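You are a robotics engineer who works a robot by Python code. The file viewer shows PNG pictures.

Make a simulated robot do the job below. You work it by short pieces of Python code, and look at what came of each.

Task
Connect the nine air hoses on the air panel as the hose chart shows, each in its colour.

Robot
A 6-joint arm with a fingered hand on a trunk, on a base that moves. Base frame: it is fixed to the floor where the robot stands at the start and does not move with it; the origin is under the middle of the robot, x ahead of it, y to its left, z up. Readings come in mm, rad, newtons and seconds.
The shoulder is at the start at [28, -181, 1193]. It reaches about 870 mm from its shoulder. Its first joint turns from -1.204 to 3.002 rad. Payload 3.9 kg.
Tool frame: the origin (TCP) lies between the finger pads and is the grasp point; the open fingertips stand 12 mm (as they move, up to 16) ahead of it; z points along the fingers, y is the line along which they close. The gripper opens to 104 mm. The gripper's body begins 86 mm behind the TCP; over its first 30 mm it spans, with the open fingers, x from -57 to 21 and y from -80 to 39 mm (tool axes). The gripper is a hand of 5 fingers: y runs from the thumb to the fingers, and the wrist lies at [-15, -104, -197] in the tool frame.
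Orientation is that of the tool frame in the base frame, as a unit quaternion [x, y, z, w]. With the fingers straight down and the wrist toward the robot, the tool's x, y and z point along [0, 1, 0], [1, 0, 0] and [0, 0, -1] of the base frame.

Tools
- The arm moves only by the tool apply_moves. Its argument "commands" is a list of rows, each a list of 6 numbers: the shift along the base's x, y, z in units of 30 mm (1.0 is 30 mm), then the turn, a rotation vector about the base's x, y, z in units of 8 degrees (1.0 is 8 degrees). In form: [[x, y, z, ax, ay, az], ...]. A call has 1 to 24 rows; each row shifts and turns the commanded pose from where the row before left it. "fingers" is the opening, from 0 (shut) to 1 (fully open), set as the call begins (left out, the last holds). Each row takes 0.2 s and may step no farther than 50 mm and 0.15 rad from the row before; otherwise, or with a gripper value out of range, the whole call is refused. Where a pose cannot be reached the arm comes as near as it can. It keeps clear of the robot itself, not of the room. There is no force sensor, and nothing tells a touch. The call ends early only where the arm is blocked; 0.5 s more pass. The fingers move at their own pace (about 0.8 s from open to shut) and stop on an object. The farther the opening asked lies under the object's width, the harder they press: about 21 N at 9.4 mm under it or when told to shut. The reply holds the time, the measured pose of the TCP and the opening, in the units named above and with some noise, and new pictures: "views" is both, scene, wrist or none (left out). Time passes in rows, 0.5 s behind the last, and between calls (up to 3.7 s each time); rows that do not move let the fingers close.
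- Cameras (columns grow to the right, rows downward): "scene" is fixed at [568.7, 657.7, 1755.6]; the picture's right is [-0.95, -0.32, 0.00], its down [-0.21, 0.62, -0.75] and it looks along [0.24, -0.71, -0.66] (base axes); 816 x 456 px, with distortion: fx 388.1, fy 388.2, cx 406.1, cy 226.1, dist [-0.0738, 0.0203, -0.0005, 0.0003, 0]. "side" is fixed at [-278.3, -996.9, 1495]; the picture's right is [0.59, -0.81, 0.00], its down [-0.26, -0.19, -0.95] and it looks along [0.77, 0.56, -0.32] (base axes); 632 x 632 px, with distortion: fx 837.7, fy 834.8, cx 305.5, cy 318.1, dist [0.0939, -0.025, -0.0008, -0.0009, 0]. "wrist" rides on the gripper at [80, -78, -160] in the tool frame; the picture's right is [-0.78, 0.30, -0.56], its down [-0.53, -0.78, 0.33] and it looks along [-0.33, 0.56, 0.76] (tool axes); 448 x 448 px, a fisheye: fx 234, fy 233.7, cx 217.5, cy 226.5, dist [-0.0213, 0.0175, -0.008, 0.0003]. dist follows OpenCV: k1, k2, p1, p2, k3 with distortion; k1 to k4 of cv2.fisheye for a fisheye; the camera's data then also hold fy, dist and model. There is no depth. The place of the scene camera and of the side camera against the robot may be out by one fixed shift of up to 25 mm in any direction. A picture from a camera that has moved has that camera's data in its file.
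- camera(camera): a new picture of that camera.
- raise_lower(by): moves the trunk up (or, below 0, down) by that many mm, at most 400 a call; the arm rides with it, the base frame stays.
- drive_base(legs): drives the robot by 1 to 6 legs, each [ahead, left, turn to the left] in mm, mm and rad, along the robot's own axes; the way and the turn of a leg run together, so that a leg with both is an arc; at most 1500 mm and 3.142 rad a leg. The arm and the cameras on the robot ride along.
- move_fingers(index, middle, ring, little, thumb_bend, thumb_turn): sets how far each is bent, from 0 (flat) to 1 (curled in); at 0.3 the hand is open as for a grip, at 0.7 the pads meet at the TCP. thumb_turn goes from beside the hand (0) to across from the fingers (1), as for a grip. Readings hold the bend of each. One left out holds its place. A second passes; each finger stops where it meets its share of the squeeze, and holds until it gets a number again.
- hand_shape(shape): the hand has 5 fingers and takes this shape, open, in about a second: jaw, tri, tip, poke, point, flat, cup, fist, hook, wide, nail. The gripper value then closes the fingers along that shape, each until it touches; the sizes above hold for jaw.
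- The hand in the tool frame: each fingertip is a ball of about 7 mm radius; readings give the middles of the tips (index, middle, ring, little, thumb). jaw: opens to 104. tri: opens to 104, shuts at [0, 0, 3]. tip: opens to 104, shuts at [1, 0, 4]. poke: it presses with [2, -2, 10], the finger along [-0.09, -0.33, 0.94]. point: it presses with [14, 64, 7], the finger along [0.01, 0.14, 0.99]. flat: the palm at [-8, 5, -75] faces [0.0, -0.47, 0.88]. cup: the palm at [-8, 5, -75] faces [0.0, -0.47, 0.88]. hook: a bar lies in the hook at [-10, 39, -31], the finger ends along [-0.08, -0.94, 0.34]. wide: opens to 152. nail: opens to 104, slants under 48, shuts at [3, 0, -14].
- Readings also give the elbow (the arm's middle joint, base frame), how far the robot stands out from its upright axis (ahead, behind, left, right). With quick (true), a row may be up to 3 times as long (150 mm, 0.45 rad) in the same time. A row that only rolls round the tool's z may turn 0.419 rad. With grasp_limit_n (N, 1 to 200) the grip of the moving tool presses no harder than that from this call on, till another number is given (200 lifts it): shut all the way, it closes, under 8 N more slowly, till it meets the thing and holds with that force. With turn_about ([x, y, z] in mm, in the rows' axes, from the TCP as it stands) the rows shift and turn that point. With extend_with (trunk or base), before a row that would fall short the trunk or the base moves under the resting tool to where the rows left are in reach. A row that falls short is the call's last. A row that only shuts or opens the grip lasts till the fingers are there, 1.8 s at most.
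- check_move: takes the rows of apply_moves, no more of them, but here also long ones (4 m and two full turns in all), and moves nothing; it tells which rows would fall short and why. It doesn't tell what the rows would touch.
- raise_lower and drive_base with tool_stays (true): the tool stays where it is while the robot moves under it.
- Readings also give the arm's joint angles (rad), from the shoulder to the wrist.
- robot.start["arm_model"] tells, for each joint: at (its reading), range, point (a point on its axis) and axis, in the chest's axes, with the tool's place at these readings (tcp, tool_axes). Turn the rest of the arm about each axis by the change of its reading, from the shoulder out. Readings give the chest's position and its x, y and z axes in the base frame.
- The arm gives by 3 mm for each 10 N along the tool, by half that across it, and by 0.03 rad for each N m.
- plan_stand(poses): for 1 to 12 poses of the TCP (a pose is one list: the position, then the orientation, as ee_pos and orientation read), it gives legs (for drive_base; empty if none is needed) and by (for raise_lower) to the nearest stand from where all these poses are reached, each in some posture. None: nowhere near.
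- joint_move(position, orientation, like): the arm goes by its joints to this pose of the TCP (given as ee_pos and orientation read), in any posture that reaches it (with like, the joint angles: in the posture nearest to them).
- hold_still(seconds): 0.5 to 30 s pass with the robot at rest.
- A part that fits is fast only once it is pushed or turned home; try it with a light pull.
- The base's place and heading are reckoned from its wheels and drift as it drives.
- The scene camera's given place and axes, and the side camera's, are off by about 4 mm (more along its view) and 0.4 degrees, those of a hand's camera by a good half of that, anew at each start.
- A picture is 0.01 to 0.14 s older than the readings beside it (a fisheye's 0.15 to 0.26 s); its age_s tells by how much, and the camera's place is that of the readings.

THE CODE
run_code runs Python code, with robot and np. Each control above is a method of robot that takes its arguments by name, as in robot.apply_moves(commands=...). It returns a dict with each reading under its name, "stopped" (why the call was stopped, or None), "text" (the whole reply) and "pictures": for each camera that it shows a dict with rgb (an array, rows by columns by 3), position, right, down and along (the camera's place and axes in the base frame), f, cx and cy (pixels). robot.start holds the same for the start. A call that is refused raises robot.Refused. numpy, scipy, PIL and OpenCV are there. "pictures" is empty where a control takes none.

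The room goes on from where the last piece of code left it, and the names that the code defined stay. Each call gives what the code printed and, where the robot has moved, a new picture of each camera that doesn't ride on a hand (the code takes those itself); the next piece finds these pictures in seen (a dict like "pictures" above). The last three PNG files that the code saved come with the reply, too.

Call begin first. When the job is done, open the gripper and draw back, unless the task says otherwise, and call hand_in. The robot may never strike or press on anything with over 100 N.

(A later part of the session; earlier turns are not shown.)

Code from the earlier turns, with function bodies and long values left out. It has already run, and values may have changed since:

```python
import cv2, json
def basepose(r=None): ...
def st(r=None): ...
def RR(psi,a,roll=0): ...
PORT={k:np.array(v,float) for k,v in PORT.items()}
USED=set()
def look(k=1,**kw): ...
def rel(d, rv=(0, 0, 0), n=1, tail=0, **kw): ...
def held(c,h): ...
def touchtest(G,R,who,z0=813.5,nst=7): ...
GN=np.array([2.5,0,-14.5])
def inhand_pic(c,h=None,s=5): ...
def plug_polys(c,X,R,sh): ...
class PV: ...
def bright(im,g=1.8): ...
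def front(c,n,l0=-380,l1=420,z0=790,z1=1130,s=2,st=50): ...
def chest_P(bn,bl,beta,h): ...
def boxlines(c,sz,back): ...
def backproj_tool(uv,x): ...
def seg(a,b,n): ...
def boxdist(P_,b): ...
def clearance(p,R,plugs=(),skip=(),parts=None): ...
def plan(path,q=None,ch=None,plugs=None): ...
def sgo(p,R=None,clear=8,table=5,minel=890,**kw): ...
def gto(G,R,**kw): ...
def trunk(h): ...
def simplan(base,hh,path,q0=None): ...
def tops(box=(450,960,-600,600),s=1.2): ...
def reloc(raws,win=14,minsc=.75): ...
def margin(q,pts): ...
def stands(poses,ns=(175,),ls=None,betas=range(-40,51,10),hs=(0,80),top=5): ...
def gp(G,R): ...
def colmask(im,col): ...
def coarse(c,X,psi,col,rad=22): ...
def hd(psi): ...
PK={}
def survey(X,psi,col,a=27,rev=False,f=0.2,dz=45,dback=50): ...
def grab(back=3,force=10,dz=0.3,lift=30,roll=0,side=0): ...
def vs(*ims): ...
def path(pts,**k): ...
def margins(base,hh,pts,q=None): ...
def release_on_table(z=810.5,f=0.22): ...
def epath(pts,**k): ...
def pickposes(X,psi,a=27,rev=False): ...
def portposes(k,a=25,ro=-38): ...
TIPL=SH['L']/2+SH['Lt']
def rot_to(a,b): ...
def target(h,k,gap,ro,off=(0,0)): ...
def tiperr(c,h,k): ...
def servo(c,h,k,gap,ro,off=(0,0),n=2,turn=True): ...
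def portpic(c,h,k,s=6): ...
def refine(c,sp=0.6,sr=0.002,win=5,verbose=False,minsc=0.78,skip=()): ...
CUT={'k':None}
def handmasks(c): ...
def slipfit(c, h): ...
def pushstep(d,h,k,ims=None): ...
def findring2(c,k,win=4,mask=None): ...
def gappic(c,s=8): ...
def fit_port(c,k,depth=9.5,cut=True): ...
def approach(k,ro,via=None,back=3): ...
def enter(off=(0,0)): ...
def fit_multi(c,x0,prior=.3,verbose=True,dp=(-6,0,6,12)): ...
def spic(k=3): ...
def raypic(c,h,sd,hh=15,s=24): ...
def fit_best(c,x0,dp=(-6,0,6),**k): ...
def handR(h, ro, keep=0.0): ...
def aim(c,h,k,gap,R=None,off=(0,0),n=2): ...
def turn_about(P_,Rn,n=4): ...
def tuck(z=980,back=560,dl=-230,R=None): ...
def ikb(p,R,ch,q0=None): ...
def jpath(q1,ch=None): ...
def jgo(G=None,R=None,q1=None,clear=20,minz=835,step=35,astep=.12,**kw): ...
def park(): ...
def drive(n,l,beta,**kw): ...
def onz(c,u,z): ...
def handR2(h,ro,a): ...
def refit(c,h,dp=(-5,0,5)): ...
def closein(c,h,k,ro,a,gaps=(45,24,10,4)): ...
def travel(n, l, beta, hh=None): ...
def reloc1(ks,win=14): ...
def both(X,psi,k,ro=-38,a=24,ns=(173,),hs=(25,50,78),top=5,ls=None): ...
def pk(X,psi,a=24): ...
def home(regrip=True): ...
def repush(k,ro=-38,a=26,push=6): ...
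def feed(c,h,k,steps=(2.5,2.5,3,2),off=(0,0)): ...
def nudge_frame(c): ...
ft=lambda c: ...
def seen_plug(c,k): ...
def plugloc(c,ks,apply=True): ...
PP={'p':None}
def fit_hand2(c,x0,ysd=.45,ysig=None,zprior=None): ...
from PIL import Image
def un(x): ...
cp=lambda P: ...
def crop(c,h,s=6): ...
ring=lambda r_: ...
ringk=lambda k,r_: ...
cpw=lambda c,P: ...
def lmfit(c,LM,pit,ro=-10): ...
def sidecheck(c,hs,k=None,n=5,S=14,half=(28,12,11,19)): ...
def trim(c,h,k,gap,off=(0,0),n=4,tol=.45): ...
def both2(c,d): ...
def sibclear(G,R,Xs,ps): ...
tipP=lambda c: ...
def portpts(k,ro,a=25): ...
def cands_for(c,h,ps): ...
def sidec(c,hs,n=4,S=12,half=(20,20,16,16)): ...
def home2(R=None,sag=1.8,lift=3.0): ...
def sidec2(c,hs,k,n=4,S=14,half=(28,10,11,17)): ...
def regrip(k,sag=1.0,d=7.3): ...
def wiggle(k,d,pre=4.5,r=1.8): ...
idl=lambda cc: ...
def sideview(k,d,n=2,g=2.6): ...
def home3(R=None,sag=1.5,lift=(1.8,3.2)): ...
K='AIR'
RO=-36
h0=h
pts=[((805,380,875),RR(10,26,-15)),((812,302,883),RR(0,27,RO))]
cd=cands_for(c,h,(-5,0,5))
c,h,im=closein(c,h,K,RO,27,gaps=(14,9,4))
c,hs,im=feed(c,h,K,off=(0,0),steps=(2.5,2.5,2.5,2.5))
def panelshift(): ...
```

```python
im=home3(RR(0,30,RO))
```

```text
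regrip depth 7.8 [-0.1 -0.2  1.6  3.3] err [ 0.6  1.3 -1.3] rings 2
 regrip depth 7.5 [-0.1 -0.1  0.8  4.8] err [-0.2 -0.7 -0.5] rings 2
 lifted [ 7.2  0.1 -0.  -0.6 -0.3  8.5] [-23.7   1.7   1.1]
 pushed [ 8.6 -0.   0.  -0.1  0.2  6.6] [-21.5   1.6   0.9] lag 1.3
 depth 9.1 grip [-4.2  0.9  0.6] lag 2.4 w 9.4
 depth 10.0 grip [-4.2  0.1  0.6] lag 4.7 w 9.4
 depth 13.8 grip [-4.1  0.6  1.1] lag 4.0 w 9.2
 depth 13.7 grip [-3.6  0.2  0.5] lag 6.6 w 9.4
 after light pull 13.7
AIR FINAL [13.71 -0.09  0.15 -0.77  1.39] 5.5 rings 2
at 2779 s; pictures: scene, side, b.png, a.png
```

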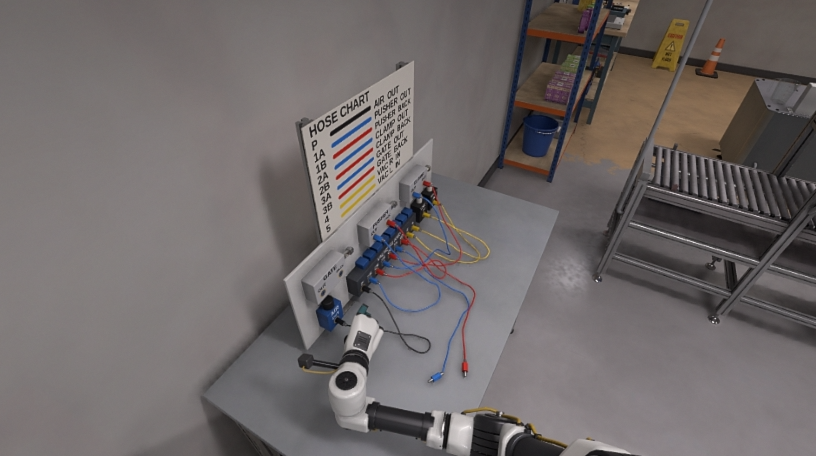

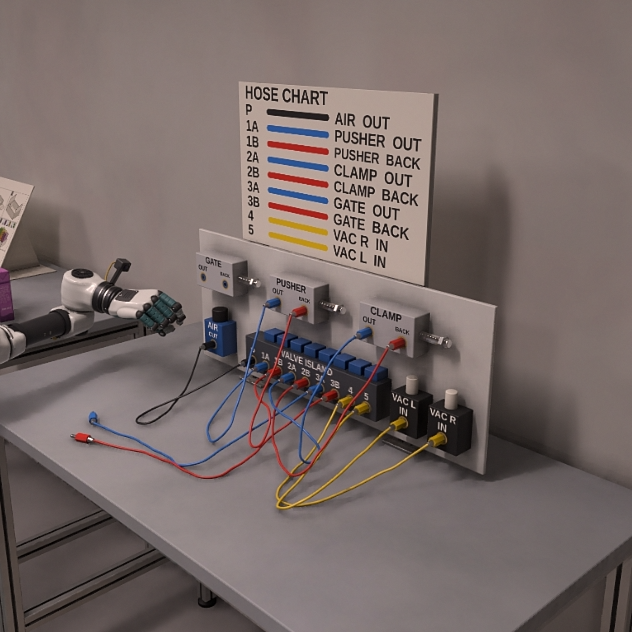

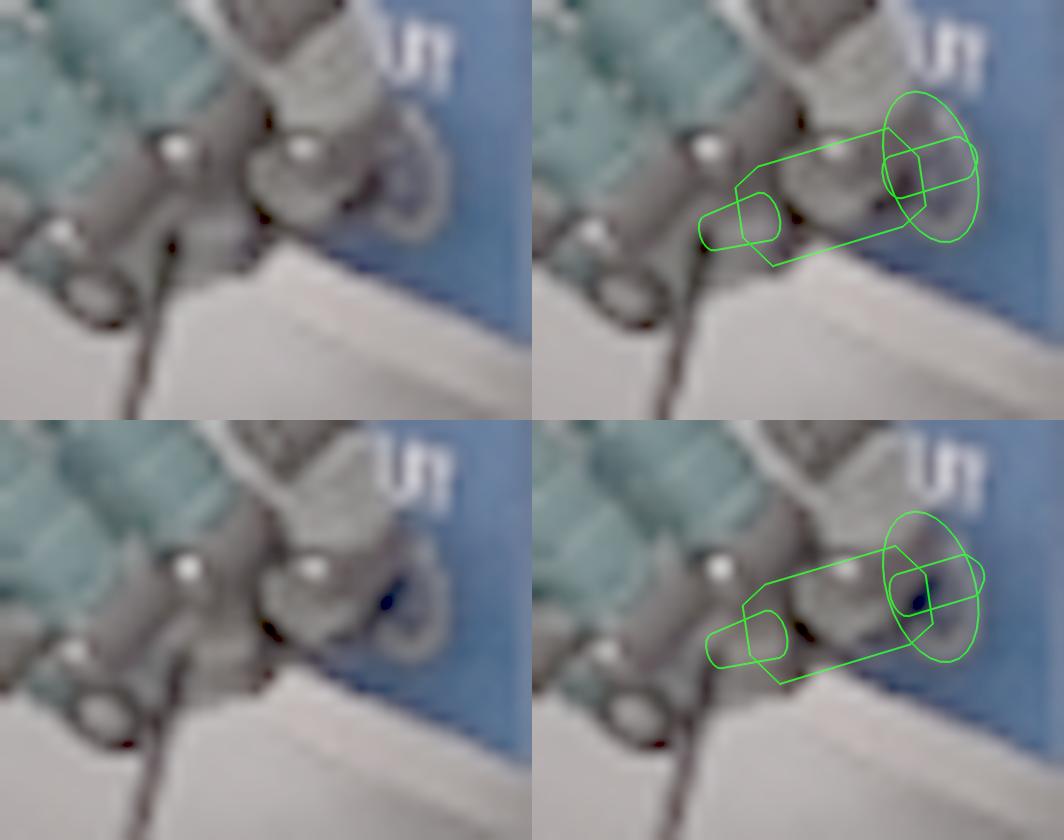

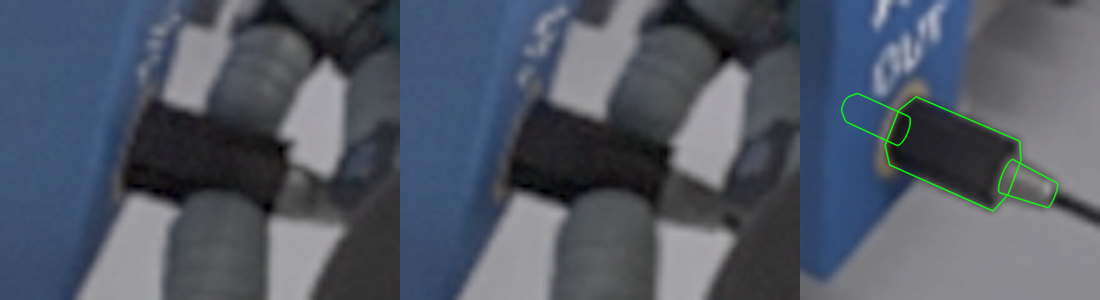

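```python
Image.fromarray(tops((480,920,-200,420),1.5)).save('a.png')
P_=[gp(G,R) for G,R in pk((545,222),110,26)[1:]]
print(stands(P_,ns=(-100,-50,0,50,100),ls=np.arange(300,701,50),betas=range(10,31,10),hs=(30,78),top=8))
P2=[gp(G,R) for G,R in [((560,215,900),RR(90,26)),((620,200,1020),RR(50,30)),((680,210,1120),RR(20,40,-10))]]
print(stands(P_+P2,ns=(-100,-50,0,50,100),ls=np.arange(300,701,50),betas=range(10,31,10),hs=(30,78),top=8))
```

```text
[(np.float64(2.36), -50, 450, 10, 78, [0.5, 0.4, 1.2, 1.0, -1.1, -0.3]), (np.float64(2.31), -100, 350, 20, 78, [0.4, 0.4, 1.2, 0.9, -1.0, -0.1]), (np.float64(2.18), -50, 450, 10, 30, [0.4, 0.5, 1.4, 1.0, -1.2, -0.2]), (np.float64(2.15), 50, 400, 10, 78, [0.1, 0.4, 1.7, 0.9, -1.1, -0.0]), (np.float64(2.14), -100, 350, 20, 30, [0.4, 0.5, 1.4, 0.9, -1.1, 0.0]), (np.float64(2.13), 0, 400, 10, 78, [0.2, 0.4, 1.5, 0.9, -1.1, -0.1]), (np.float64(2.12), -50, 350, 20, 78, [0.2, 0.5, 1.5, 0.9, -1.0, -0.0]), (np.float64(2.07), 0, 450, 10, 78, [0.2, 0.5, 1.4, 1.1, -1.1, -0.2])]
[(np.float64(1.75), -100, 450, 20, 78, [0.8, 0.3, 1.3, -0.5, -1.3, 1.6]), (np.float64(1.48), -100, 300, 30, 78, [0.8, 0.2, 1.3, -0.7, -1.4, 1.7]), (np.float64(1.42), -50, 550, 10, 30, [0.9, 0.3, 1.4, -0.3, -1.4, 1.4]), (np.float64(1.41), -100, 400, 20, 30, [1.0, 0.2, 1.3, -0.6, -1.4, 1.5]), (np.float64(1.39), 0, 500, 10, 78, [0.7, 0.2, 1.6, -0.5, -1.4, 1.4]), (np.float64(1.39), -100, 400, 20, 78, [0.9, 0.2, 1.2, -0.6, -1.3, 1.6]), (np.float64(1.37), -50, 300, 30, 78, [0.7, 0.2, 1.5, -0.7, -1.5, 1.6]), (np.float64(1.36), -50, 400, 20, 78, [0.7, 0.2, 1.5, -0.6, -1.4, 1.5])]
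at 2779 s; pictures: a.png
```

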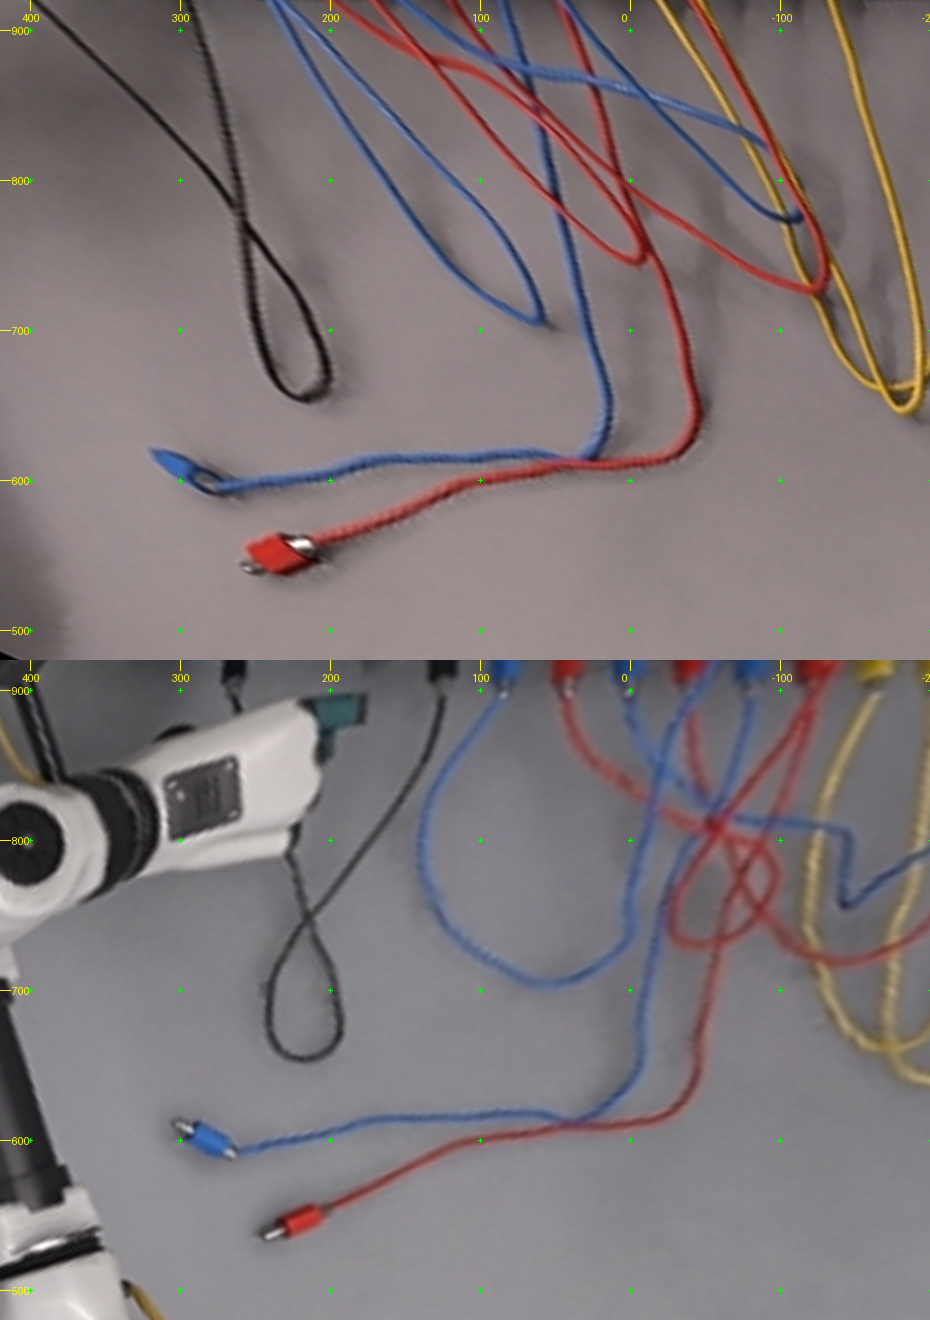

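```python
gto((770,330,960),RR(10,26,-10),fingers=0.2); trunk(78); drive(-60,690,15); drive(-60,450,15); st()
jgo((560,175,915),RR(108,26))
TILT=26.; im=survey((545,222),110,'red',a=26); Image.fromarray(im).save('a.png')
```

```text
base [-60.3 685.   15.3]
base [-57.6 457.5  15. ]
tcp [479.93  -7.75 947.  ] w 21.8 q [-0.04  0.8   1.79 -0.12 -1.59  2.04] elbow [  78.94   60.18 1041.9 ] trunk -376.0
plug [550.17 227.18 806.9 ] 113.4 score 0.98 rms [5.5] | free [550.32 227.38 806.42] 113.4 [-0.1  -4.17] rings 1
at 2794 s; pictures: scene, side, a.png
```

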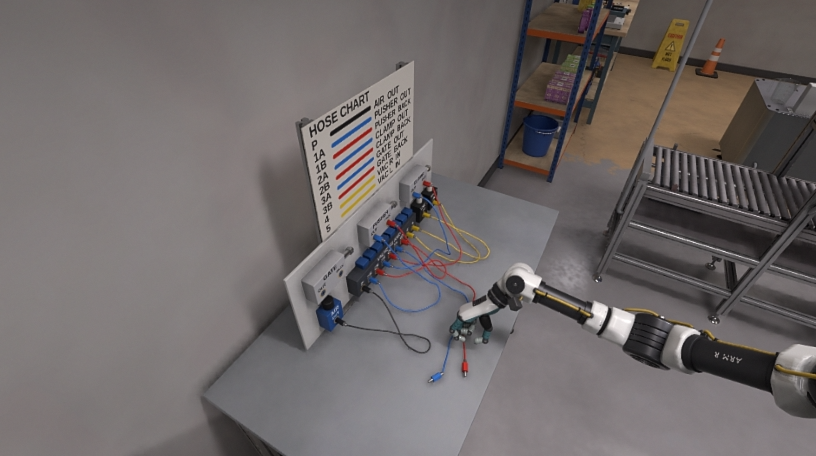

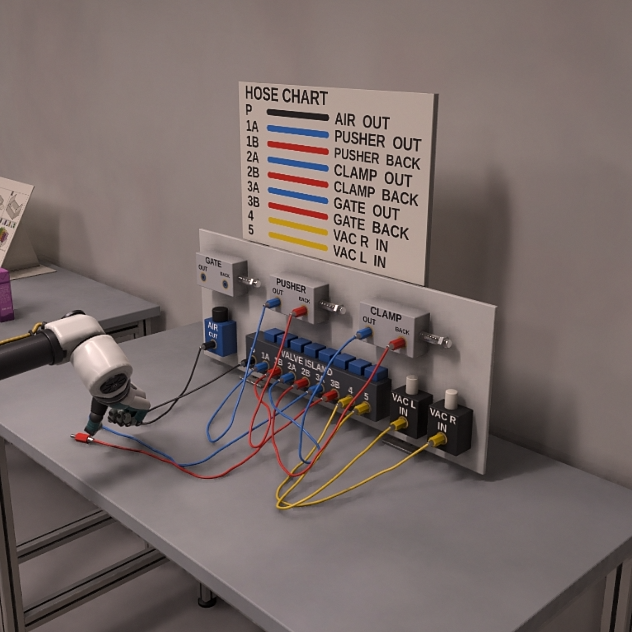

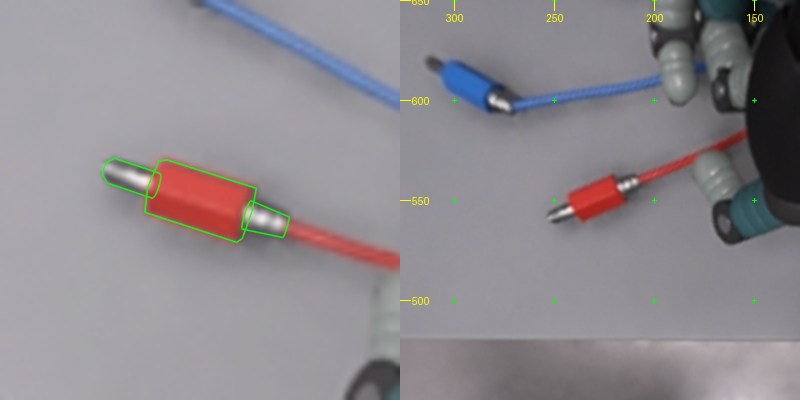

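```python
K='GB'; RO=-36
im=grab(back=6,force=10,dz=0); PP['p']=(0,2); h=refit(PK['c2'],dict(x=[6,0,-2,0,0,0])); h0=h; c0=PK['c2']; PP['p']=None
pts=[((575,205,900),RR(90,26)),((630,190,1000),RR(55,30)),((690,200,1070),RR(25,34,-10))]
print(plan([gp(G,R) for G,R in pts])); assert path(pts,step=14)
c=look(2); h=refit(c,h); print(c['width']); Image.fromarray(np.hstack([crop(c0,h0),crop(c,h)])).save('a.png'); Image.fromarray(c['rgb']).resize((896,896)).save('b.png')
```

```text
tips before [[ -5.95 -16.77   1.45]
 [ -6.8   18.04   2.57]] after [ -4.96 -11.19   1.02  -5.67  15.42   2.27] w 10.8
width 10.5
fit [ 7.5  0.3 -2.8  1.1 -0.1 -7.3] [5.75, 5.83, 5.84] tip spread [0.  0.2 0.1]
{'q': array([ 0.76,  0.23,  0.  ,  1.27, -0.46, -1.25,  1.43]), 'elbow': 1008, 'clear': (172.9, 'index', 'ferPO'), 'table': 43.4, 'q2': 0.23}
fit [  6.9   0.3  -2.2   3.1   9.3 -11.6] [8.59, 8.64, 8.65] tip spread [0.  0.8 0.7]
11.3
at 2811 s; pictures: scene, side, a.png, b.png
```

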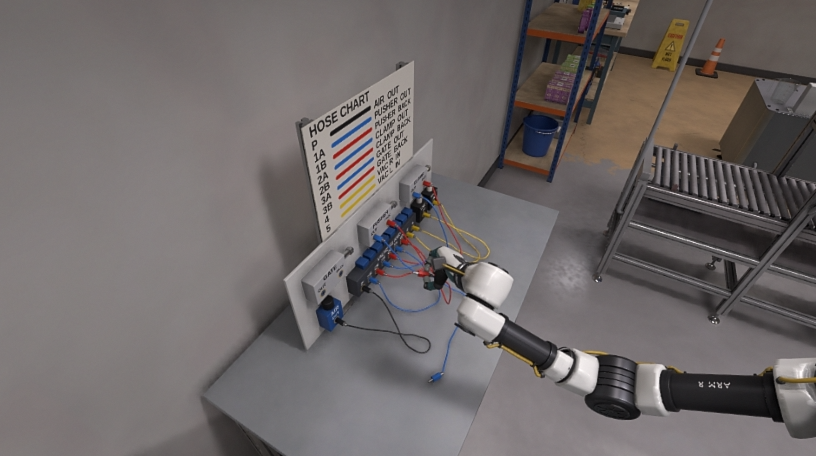

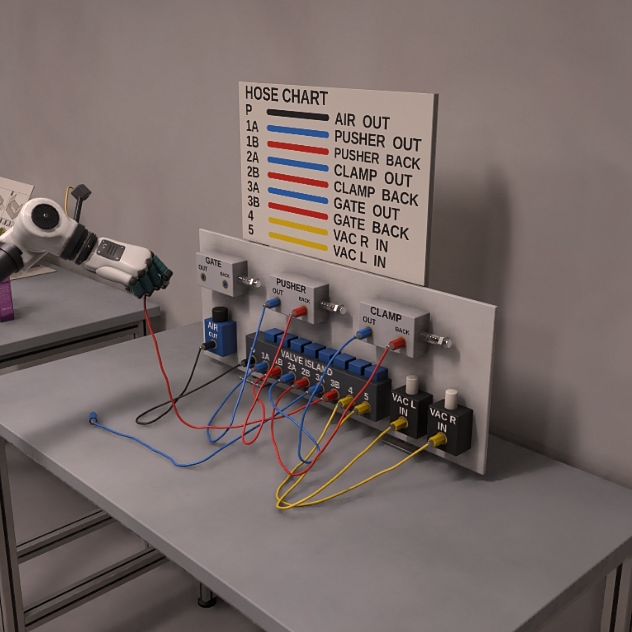

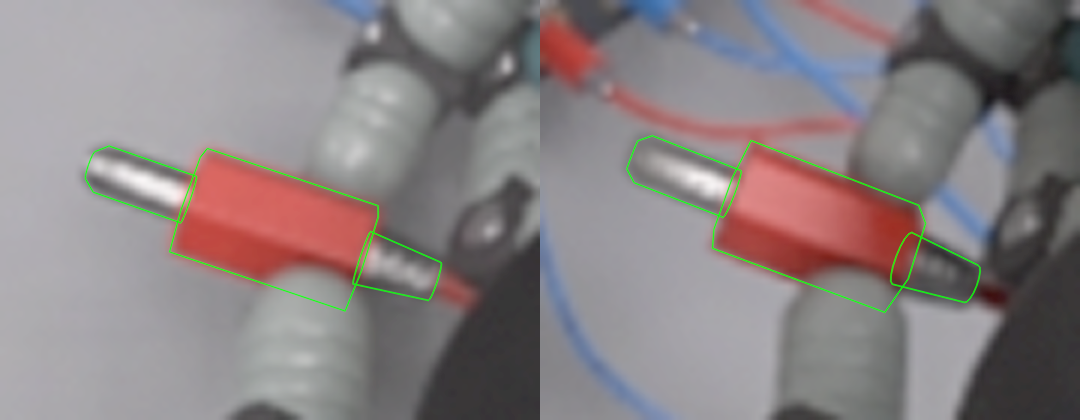

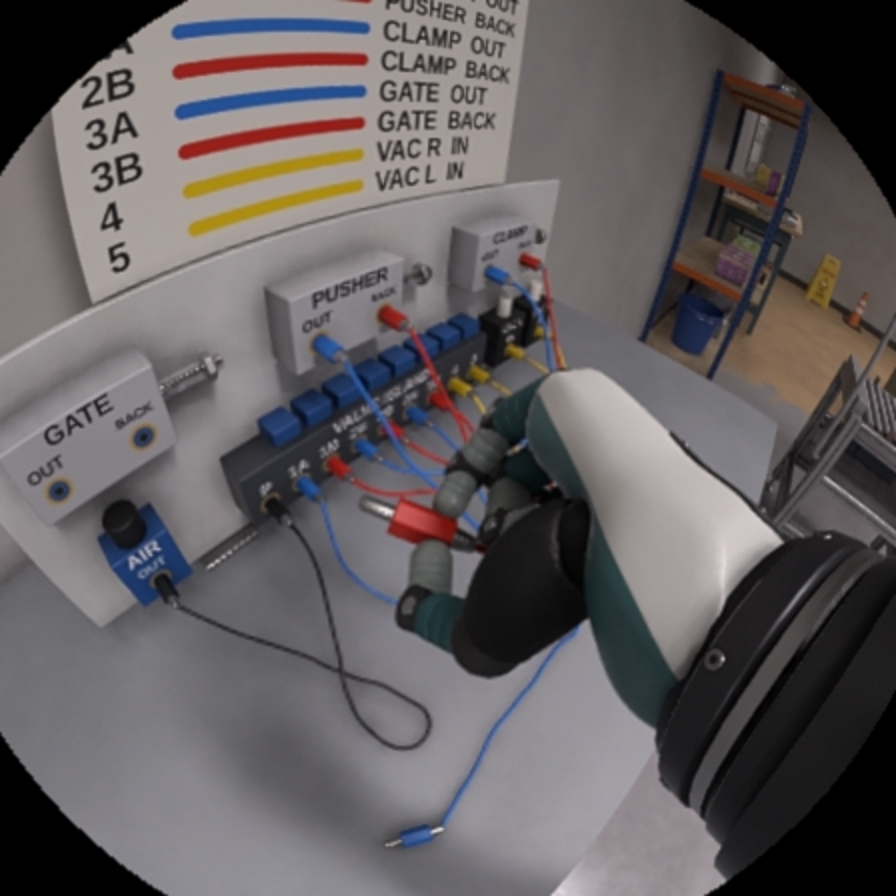

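```python
A=pts[-1]; B=((790,245,1040),RR(8,28,-25)); D=((808,254,1022),RR(0,26,RO))
print(margins((60,580,16),78,[A,B]),margins((168,650,18),78,[B,D]+portpts(K,RO,24)))
drive(60,580,16,tool_stays=True); assert path([B],step=14); drive(166,650,18,tool_stays=True); assert path([D],step=12)
reloc1(['GB']); c=look(2); h=refit(c,h); print(*tiperr(c,h,K),c['width'],len(c['ob']))
try: plugloc(c,['PO','PB','P','1A'],apply=False)
except Exception as e: print(e)
cd=cands_for(c,h,(0,7,14)); Image.fromarray(sidec(c,cd)).save('a.png'); Image.fromarray(crop(c,cd[1])).save('b.png')
```

```text
['1.2[0.2, 0.8, 1.9, 0.1, -1.4, 1.7]', '1.7[0.7, 0.3, 1.1, -0.9, -1.3, 1.7]'] ['2.2[0.3, 0.6, 1.7, -0.5, -1.5, 1.7]', '2.3[0.4, 0.4, 1.3, -0.9, -1.5, 1.7]', '2.3[0.4, 0.4, 1.4, -0.9, -1.5, 1.7]', '1.8[0.7, 0.4, 0.9, -1.0, -1.3, 1.9]']
base [ 50.9 574.1  15.8]
base [166.6 654.   17.7]
GB True (array([117.57, 237.71]), 0.910764217376709, array([-3.43,  1.76])) [121.   235.96]
shift [-0.61 -4.83] [0. 0.]
fit [ 6.9  0.  -2.5  1.7 20.7 -2. ] [9.02, 9.03, 9.26] tip spread [0.  0.1 0.1]
[-54.41   1.75  13.47] [13.96 15.74] 9.4 2
  PO [-0.1  1.1 67.3] 8.3  PB [-0.6  0.9  2.2] 7.1  P [ 0.1  0.6 27.3] 6.1  1A [ 0.1  0.4 -3.8] 5.0
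 plugloc extra [-0.06  0.07  0.1 ] total [ 0.34 -0.31 -0.19] maxres 2.2
[ 5.8  0.  -3.3 -8.7  0.   2.5] 9.08 [-54.11  -7.79   8.22] [-6.98  5.23]
[ 6.5 -0.  -3.1 -5.6  7.   1.4] 9.5 [-53.41  -4.73  10.13] [-0.33  9.08]
[ 6.6 -0.  -2.9 -1.6 14.  -0.6] 9.21 [-53.82  -1.34  11.71] [ 7.17 12.32]
at 2827 s; pictures: scene, side, a.png, b.png
```

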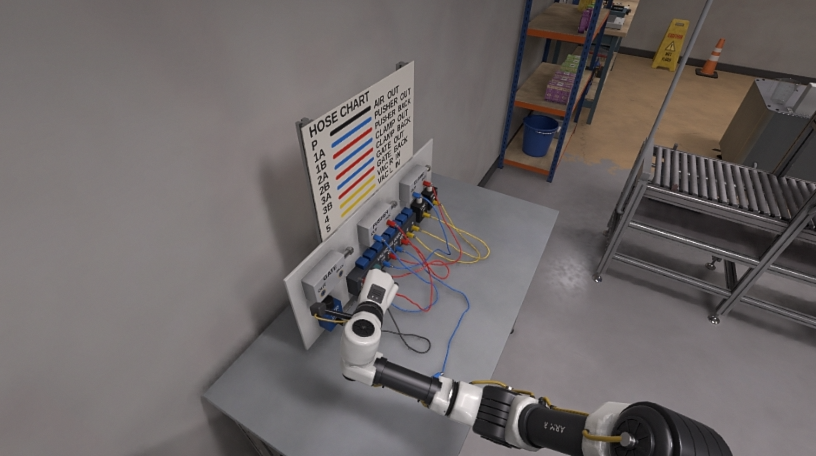

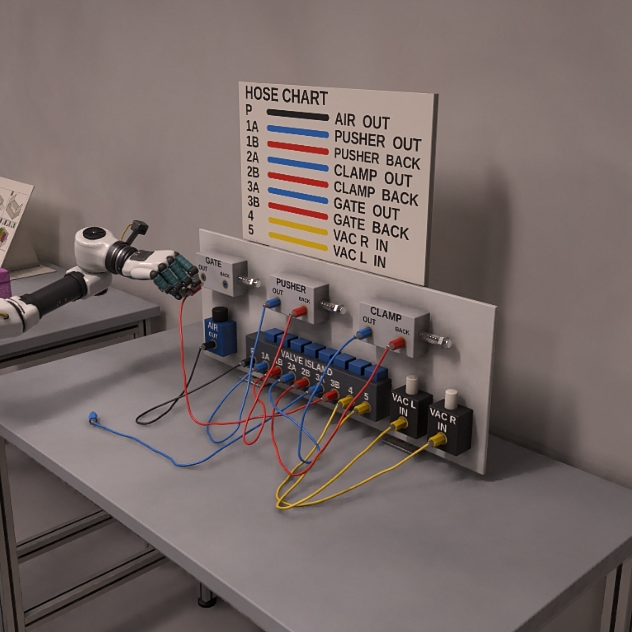

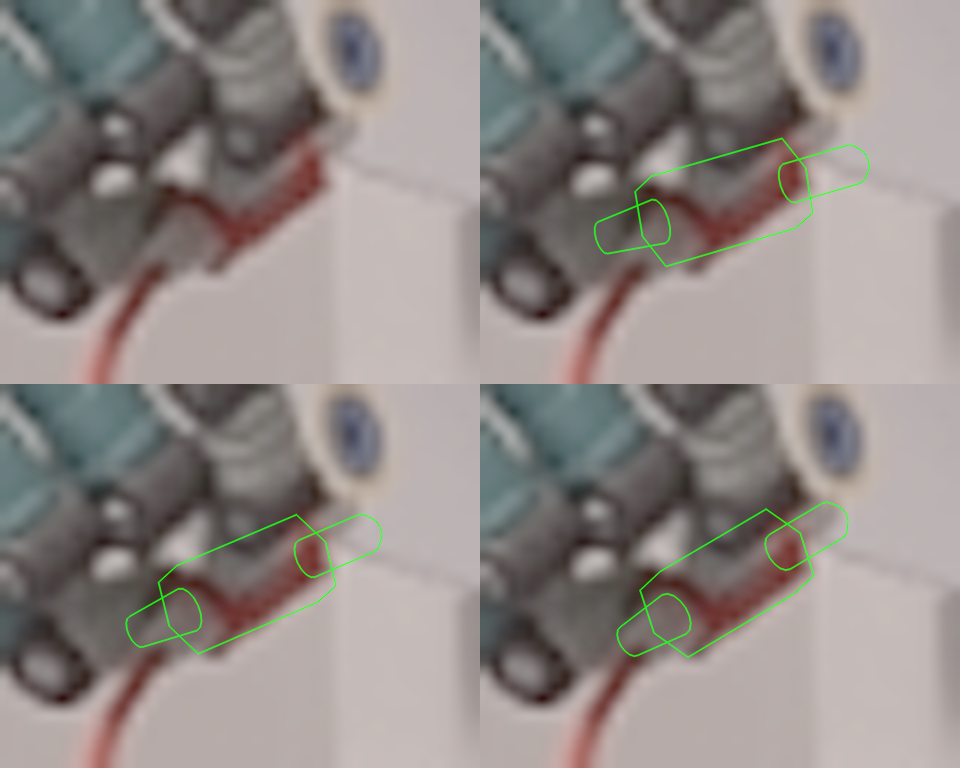

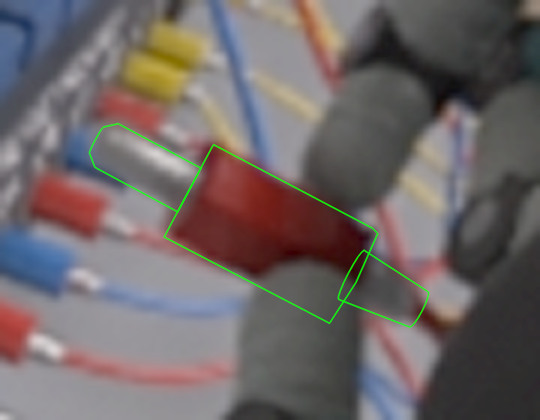

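```python
for a_ in (8,12,16,20):
    R=handR2(h,RO,a_); pe=PORT[K]+[9,0,0]-R@(h['X']+TIPL*h['R'][:,0]); print(a_,(R@h['R'][:,0]).round(2),clearance(pe,R,USED)[:3],margins(basepose(),78,[(pe+R@GN,R)]))
aim(c,h,K,25,handR2(h,RO,25),n=3); c=look(3); h=refit(c,h,(-4,0,4)); print(*tiperr(c,h,K),len(c['ob']),c['tp']-c['rp'],c['width']); nudge_frame(c)
cd=cands_for(c,h,(h['x'][4]-4,h['x'][4],h['x'][4]+4))
Image.fromarray(sidec2(c,cd,K,S=12,half=(38,8,9,25))).save('a.png')
```

```text
8 [1.   0.03 0.04] [(8.0, 'cam', 'plate'), (14.7, 'thumb', 'cylg'), (16.7, 'index', 'cylg')] ['0.8[0.9, 0.3, 0.5, -1.1, -1.5, 1.8]']
12 [0.99 0.07 0.09] [(9.9, 'cam', 'plate'), (14.8, 'thumb', 'cylg'), (16.8, 'index', 'cylg')] ['1.1[0.9, 0.3, 0.6, -1.1, -1.4, 1.8]']
16 [0.98 0.11 0.15] [(14.8, 'thumb', 'cylg'), (16.8, 'cam', 'plate'), (16.8, 'index', 'cylg')] ['1.4[0.8, 0.3, 0.7, -1.1, -1.4, 1.8]']
20 [0.97 0.15 0.21] [(14.7, 'thumb', 'cylg'), (16.6, 'index', 'cylg'), (26.9, 'cam', 'plate')] ['1.6[0.7, 0.4, 0.8, -1.1, -1.4, 1.8]']
fit [ 7.2 -0.2 -4.1 -2.8 16.1  1.6] [9.33, 9.37, 9.42] tip spread [0.  0.7 0.5]
[-24.83  -4.86  -2.61] [ 5.42 14.62] 2 [-0.59 -1.03  0.01] 9.2
[ 6.9 -0.1 -3.9 -4.5 12.1  1.7] 9.45 [-24.76  -6.29  -3.43] [ 1.62 12.4 ]
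[ 7.1 -0.  -3.8 -2.7 16.1  1.9] 9.29 [-24.85  -4.48  -2.43] [ 5.55 14.52]
[ 7.5 -0.  -3.4 -0.2 20.1  0.7] 9.46 [-24.97  -2.41  -1.39] [ 9.96 16.3 ]
at 2831 s; pictures: scene, side, a.png
```

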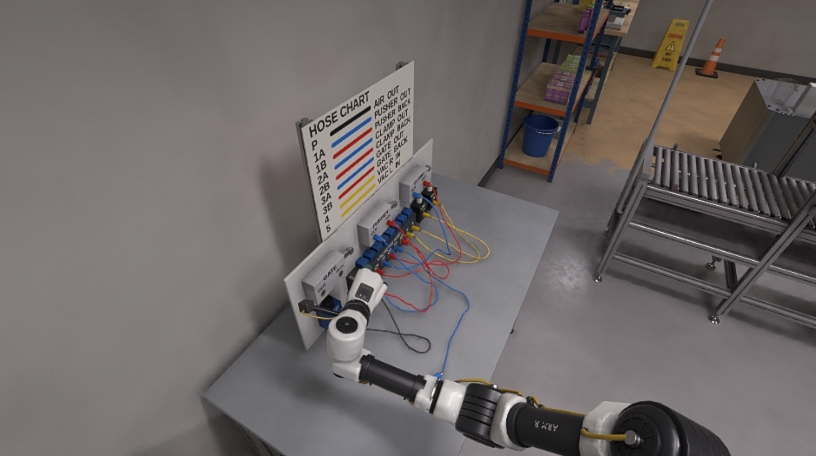

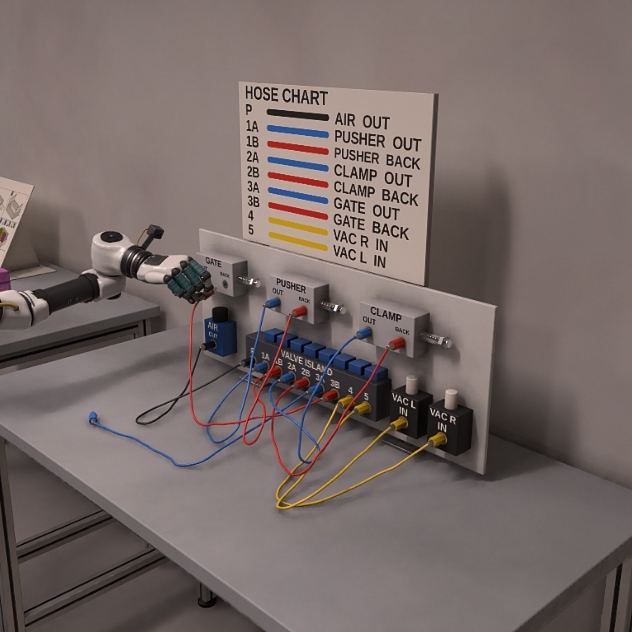

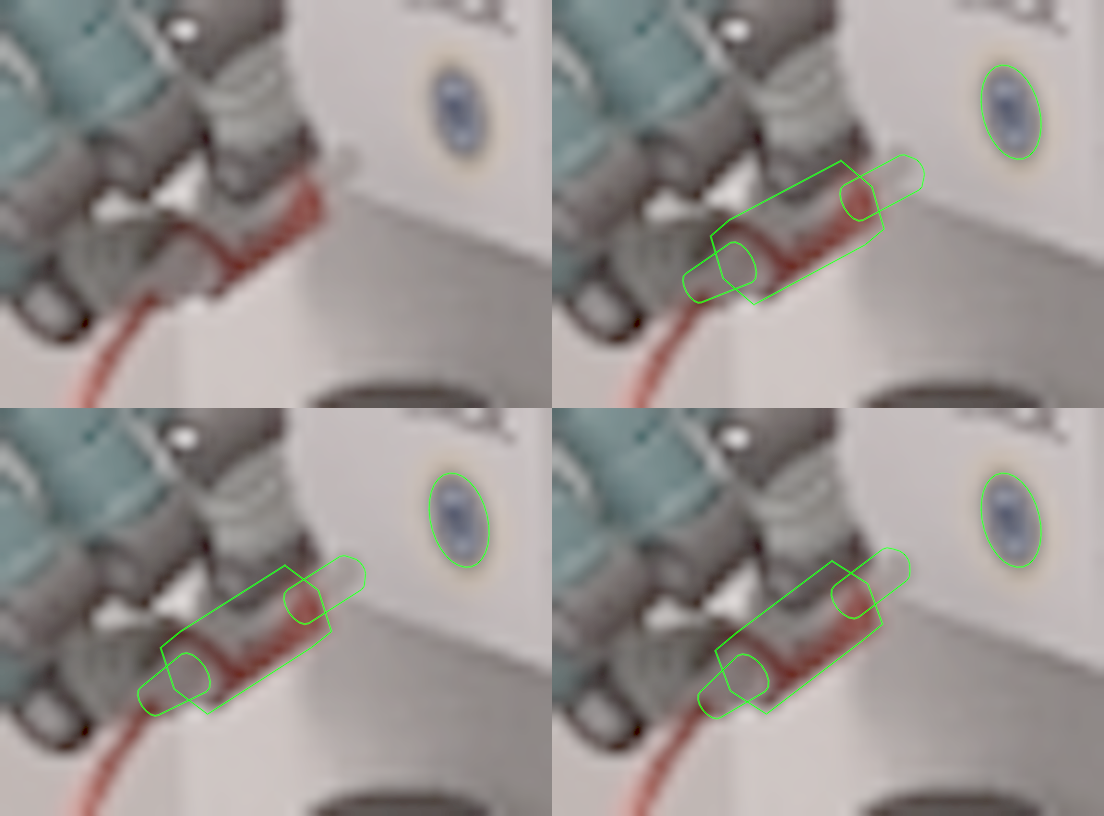

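```python
h=cands_for(c,h,(19.3,))[0]; c=look(1); print(len(c['ob']),c['tp']-c['rp'])
R=handR2(h,RO,15); p=PORT[K]+[-9,0,0]-R@(h['X']+TIPL*h['R'][:,0]); print(plan([(p,R)]))
aim(c,h,K,9,R,n=5); c=look(3); print(*tiperr(c,h,K),len(c['ob']),c['width'])
cd=cands_for(c,h,(16,20,24))
Image.fromarray(sidec2(c,cd,K,S=14,half=(29,8,9,21))).save('a.png'); Image.fromarray(portpic(c,cd[1],K,6)).save('b.png')
```

```text
[ 7.4 -0.1 -3.6 -1.  19.3  0.9] 9.34 [-24.96  -3.06  -1.59] [ 8.86 16.12]
2 [-0.16 -0.42 -0.07]
{'q': array([ 0.71,  0.35,  0.  ,  0.9 , -1.01, -1.45,  1.7 ]), 'elbow': 1033, 'clear': (33.1, 'thumb', 'cylg'), 'table': 183.6, 'q2': 0.35}
[-9.2   0.12 -0.7 ] [4.97 6.86] 0 9.1
[ 7.  -0.  -3.4 -1.9 16.  -0.8] 10.81 [-9.32 -0.83 -1.45] [2.3  4.72]
[ 7.1 -0.1 -3.6  0.2 20.  -1.5] 10.76 [-9.53  0.78 -0.67] [6.31 6.75]
[ 7.2 -0.  -3.5  2.1 24.  -3. ] 10.53 [-9.78  2.55  0.35] [10.16  8.92]
at 2836 s; pictures: scene, side, a.png, b.png
```

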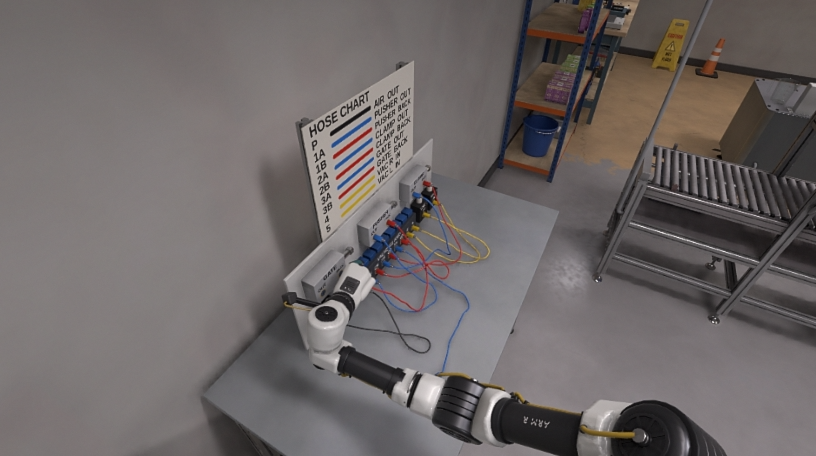

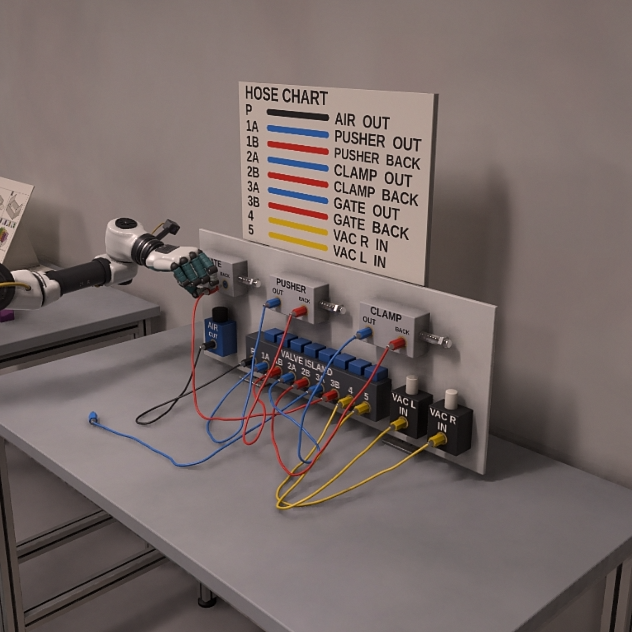

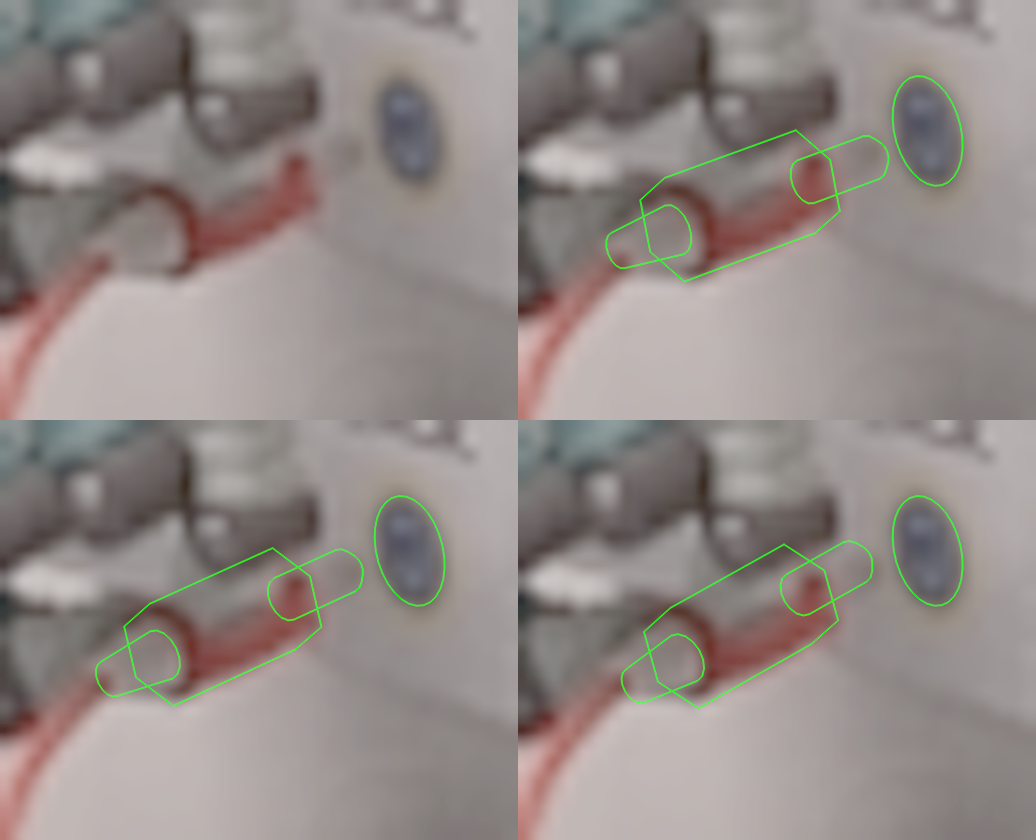

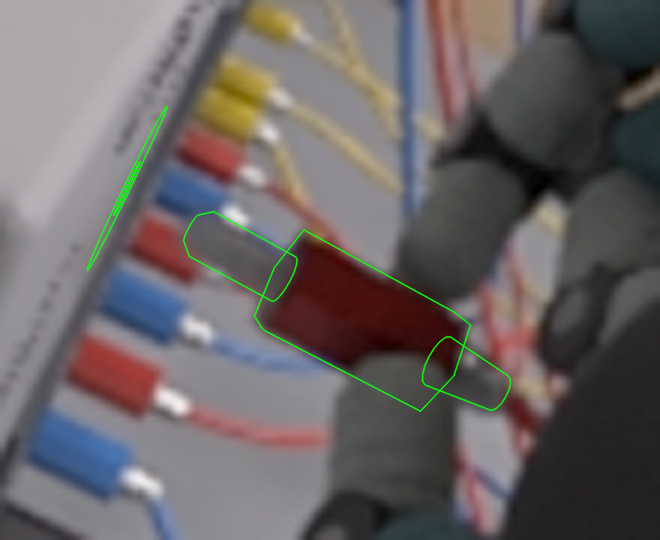

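```python
h=cands_for(c,h,(19.,))[0]; aim(c,h,K,3.5,n=2); c=look(2); print(*tiperr(c,h,K))
e=tiperr(c,h,K)[0]; ims=[]
def step2(d):
    rel(d,n=2); c=look(1); CUT['k']=K; hs=slipfit(c,h); CUT['k']=None; h['xs']=hs['x']
    print('cmd',np.round(d,1),'rigid',tiperr(c,h,K)[0],'| slip',(hs['x']-h['x']).round(1),'tip',*tiperr(c,hs,K),'body',(held(c,hs)[0]-PORT[K])[1:],'w',c['width']); ims.append(np.hstack([crop(c,h),sideview(K,tiperr(c,hs,K)[0][0],n=1,g=2)])); return c,hs
h.pop('xs',None)
c,hs=step2([-e[0]-.5,-e[1]*.8,-e[2]*.8]); c,hs=step2([2.5,0,0])
Image.fromarray(np.vstack(ims)).save('a.png')
```

```text
[ 7.1 -0.1 -3.5 -0.4 19.  -1.8] 10.76 [-9.46  0.35 -0.86] [5.24 6.29]
[-4.7  -0.43  0.32] [5.27 6.28]
cmd [ 4.2  0.3 -0.3] rigid [-0.71  0.56  1.33] | slip [-0.1 -0.4 -0.6  6.3 11.1 -0.6] tip [-2.28  4.69  3.61] [16.48 11.96] body [-2.44 -1.71] w 9.1
cmd [2.5 0.  0. ] rigid [0.93 0.2  0.58] | slip [ 0.4 -0.2 -0.  -2.4 -4.9  0.7] tip [ 1.52 -2.14 -0.5 ] [0.37 3.78] body [-2.31 -2.19] w 9.1
at 2841 s; pictures: scene, side, a.png
```

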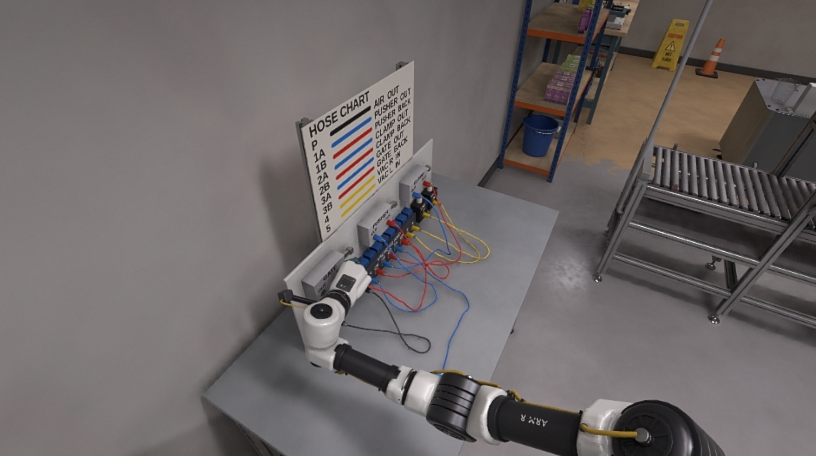

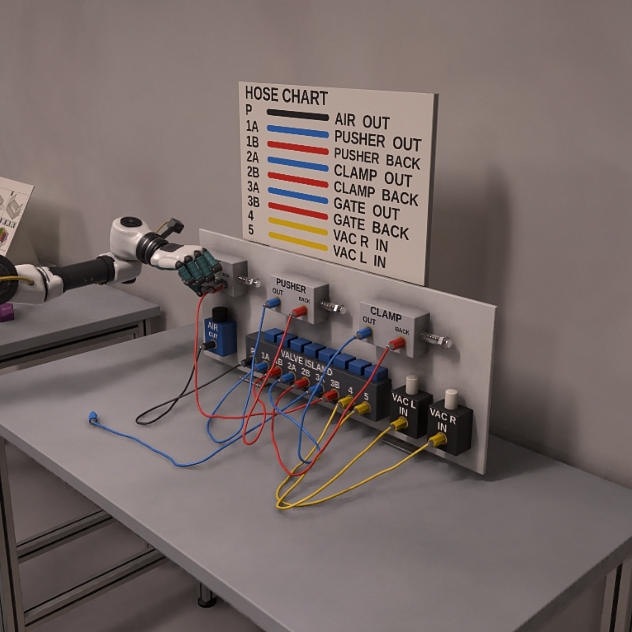

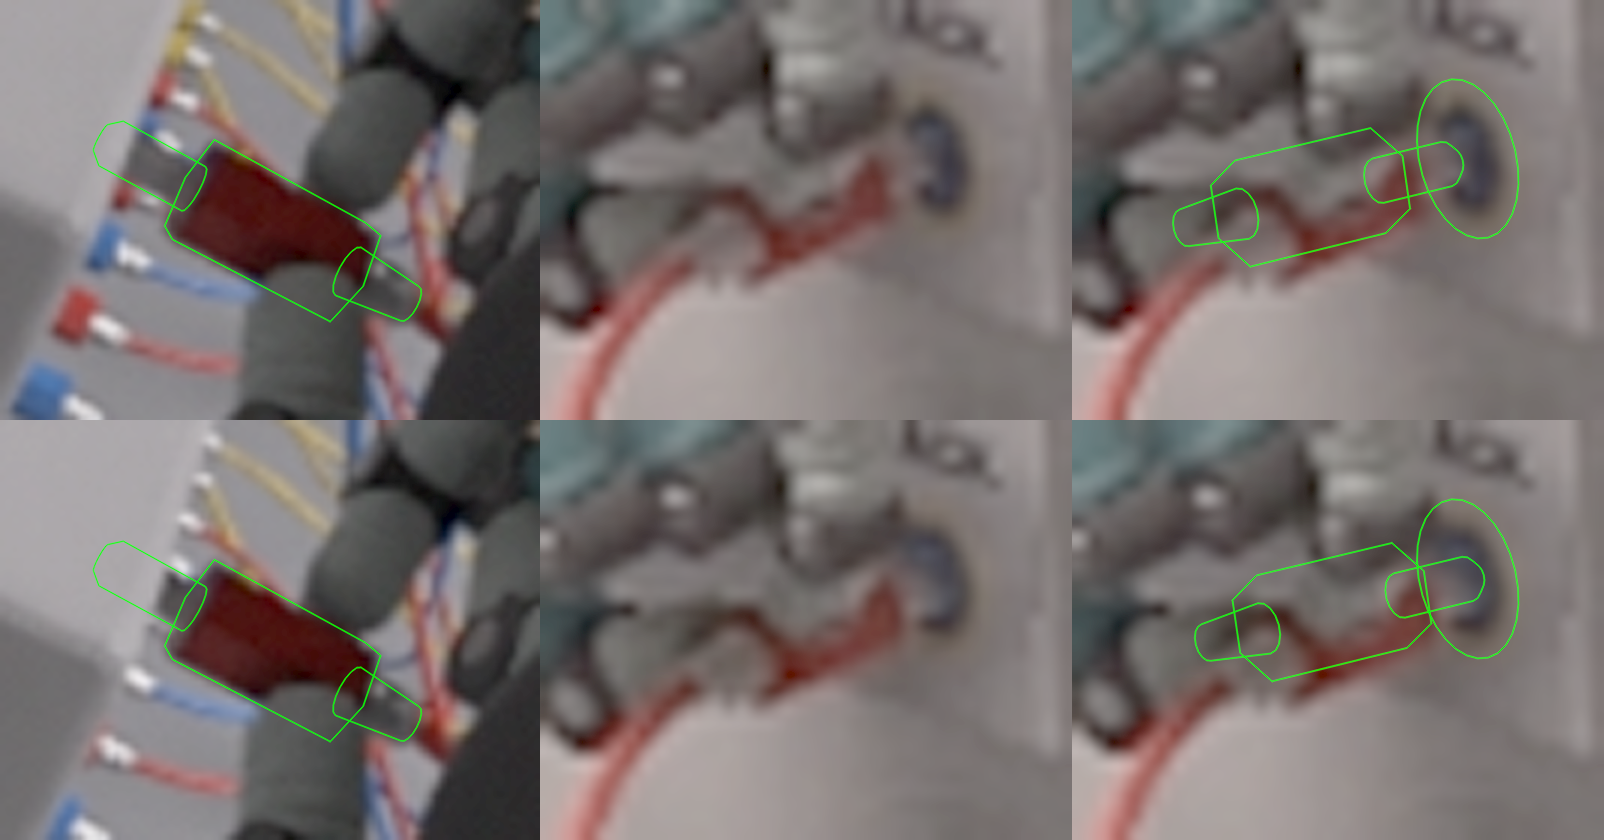

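```python
ims=[]; h.pop('xs',None)
c,hs=step2([2,.3,.3]); h.pop('xs',None)
if (hs['x']-h['x'])[0]>-1.6: c,hs=step2([1.5,1.6,2.0])
Image.fromarray(np.vstack(ims)).save('a.png')
```

```text
cmd [2.  0.3 0.3] rigid [3.64 1.61 1.47] | slip [ 0.  -0.2 -0.  -3.5 -8.6  1.7] tip [ 3.87 -2.04 -0.66] [-2.71  1.42] body [-0.82 -1.3 ] w 8.3
cmd [1.5 1.6 2. ] rigid [4.1  1.79 2.46] | slip [-1.4  0.3 -0.6 -3.  -7.6  0.9] tip [ 2.88 -1.23  0.09] [-1.66  1.88] body [-0.49 -0.75] w 8.3
at 2844 s; pictures: scene, side, a.png
```

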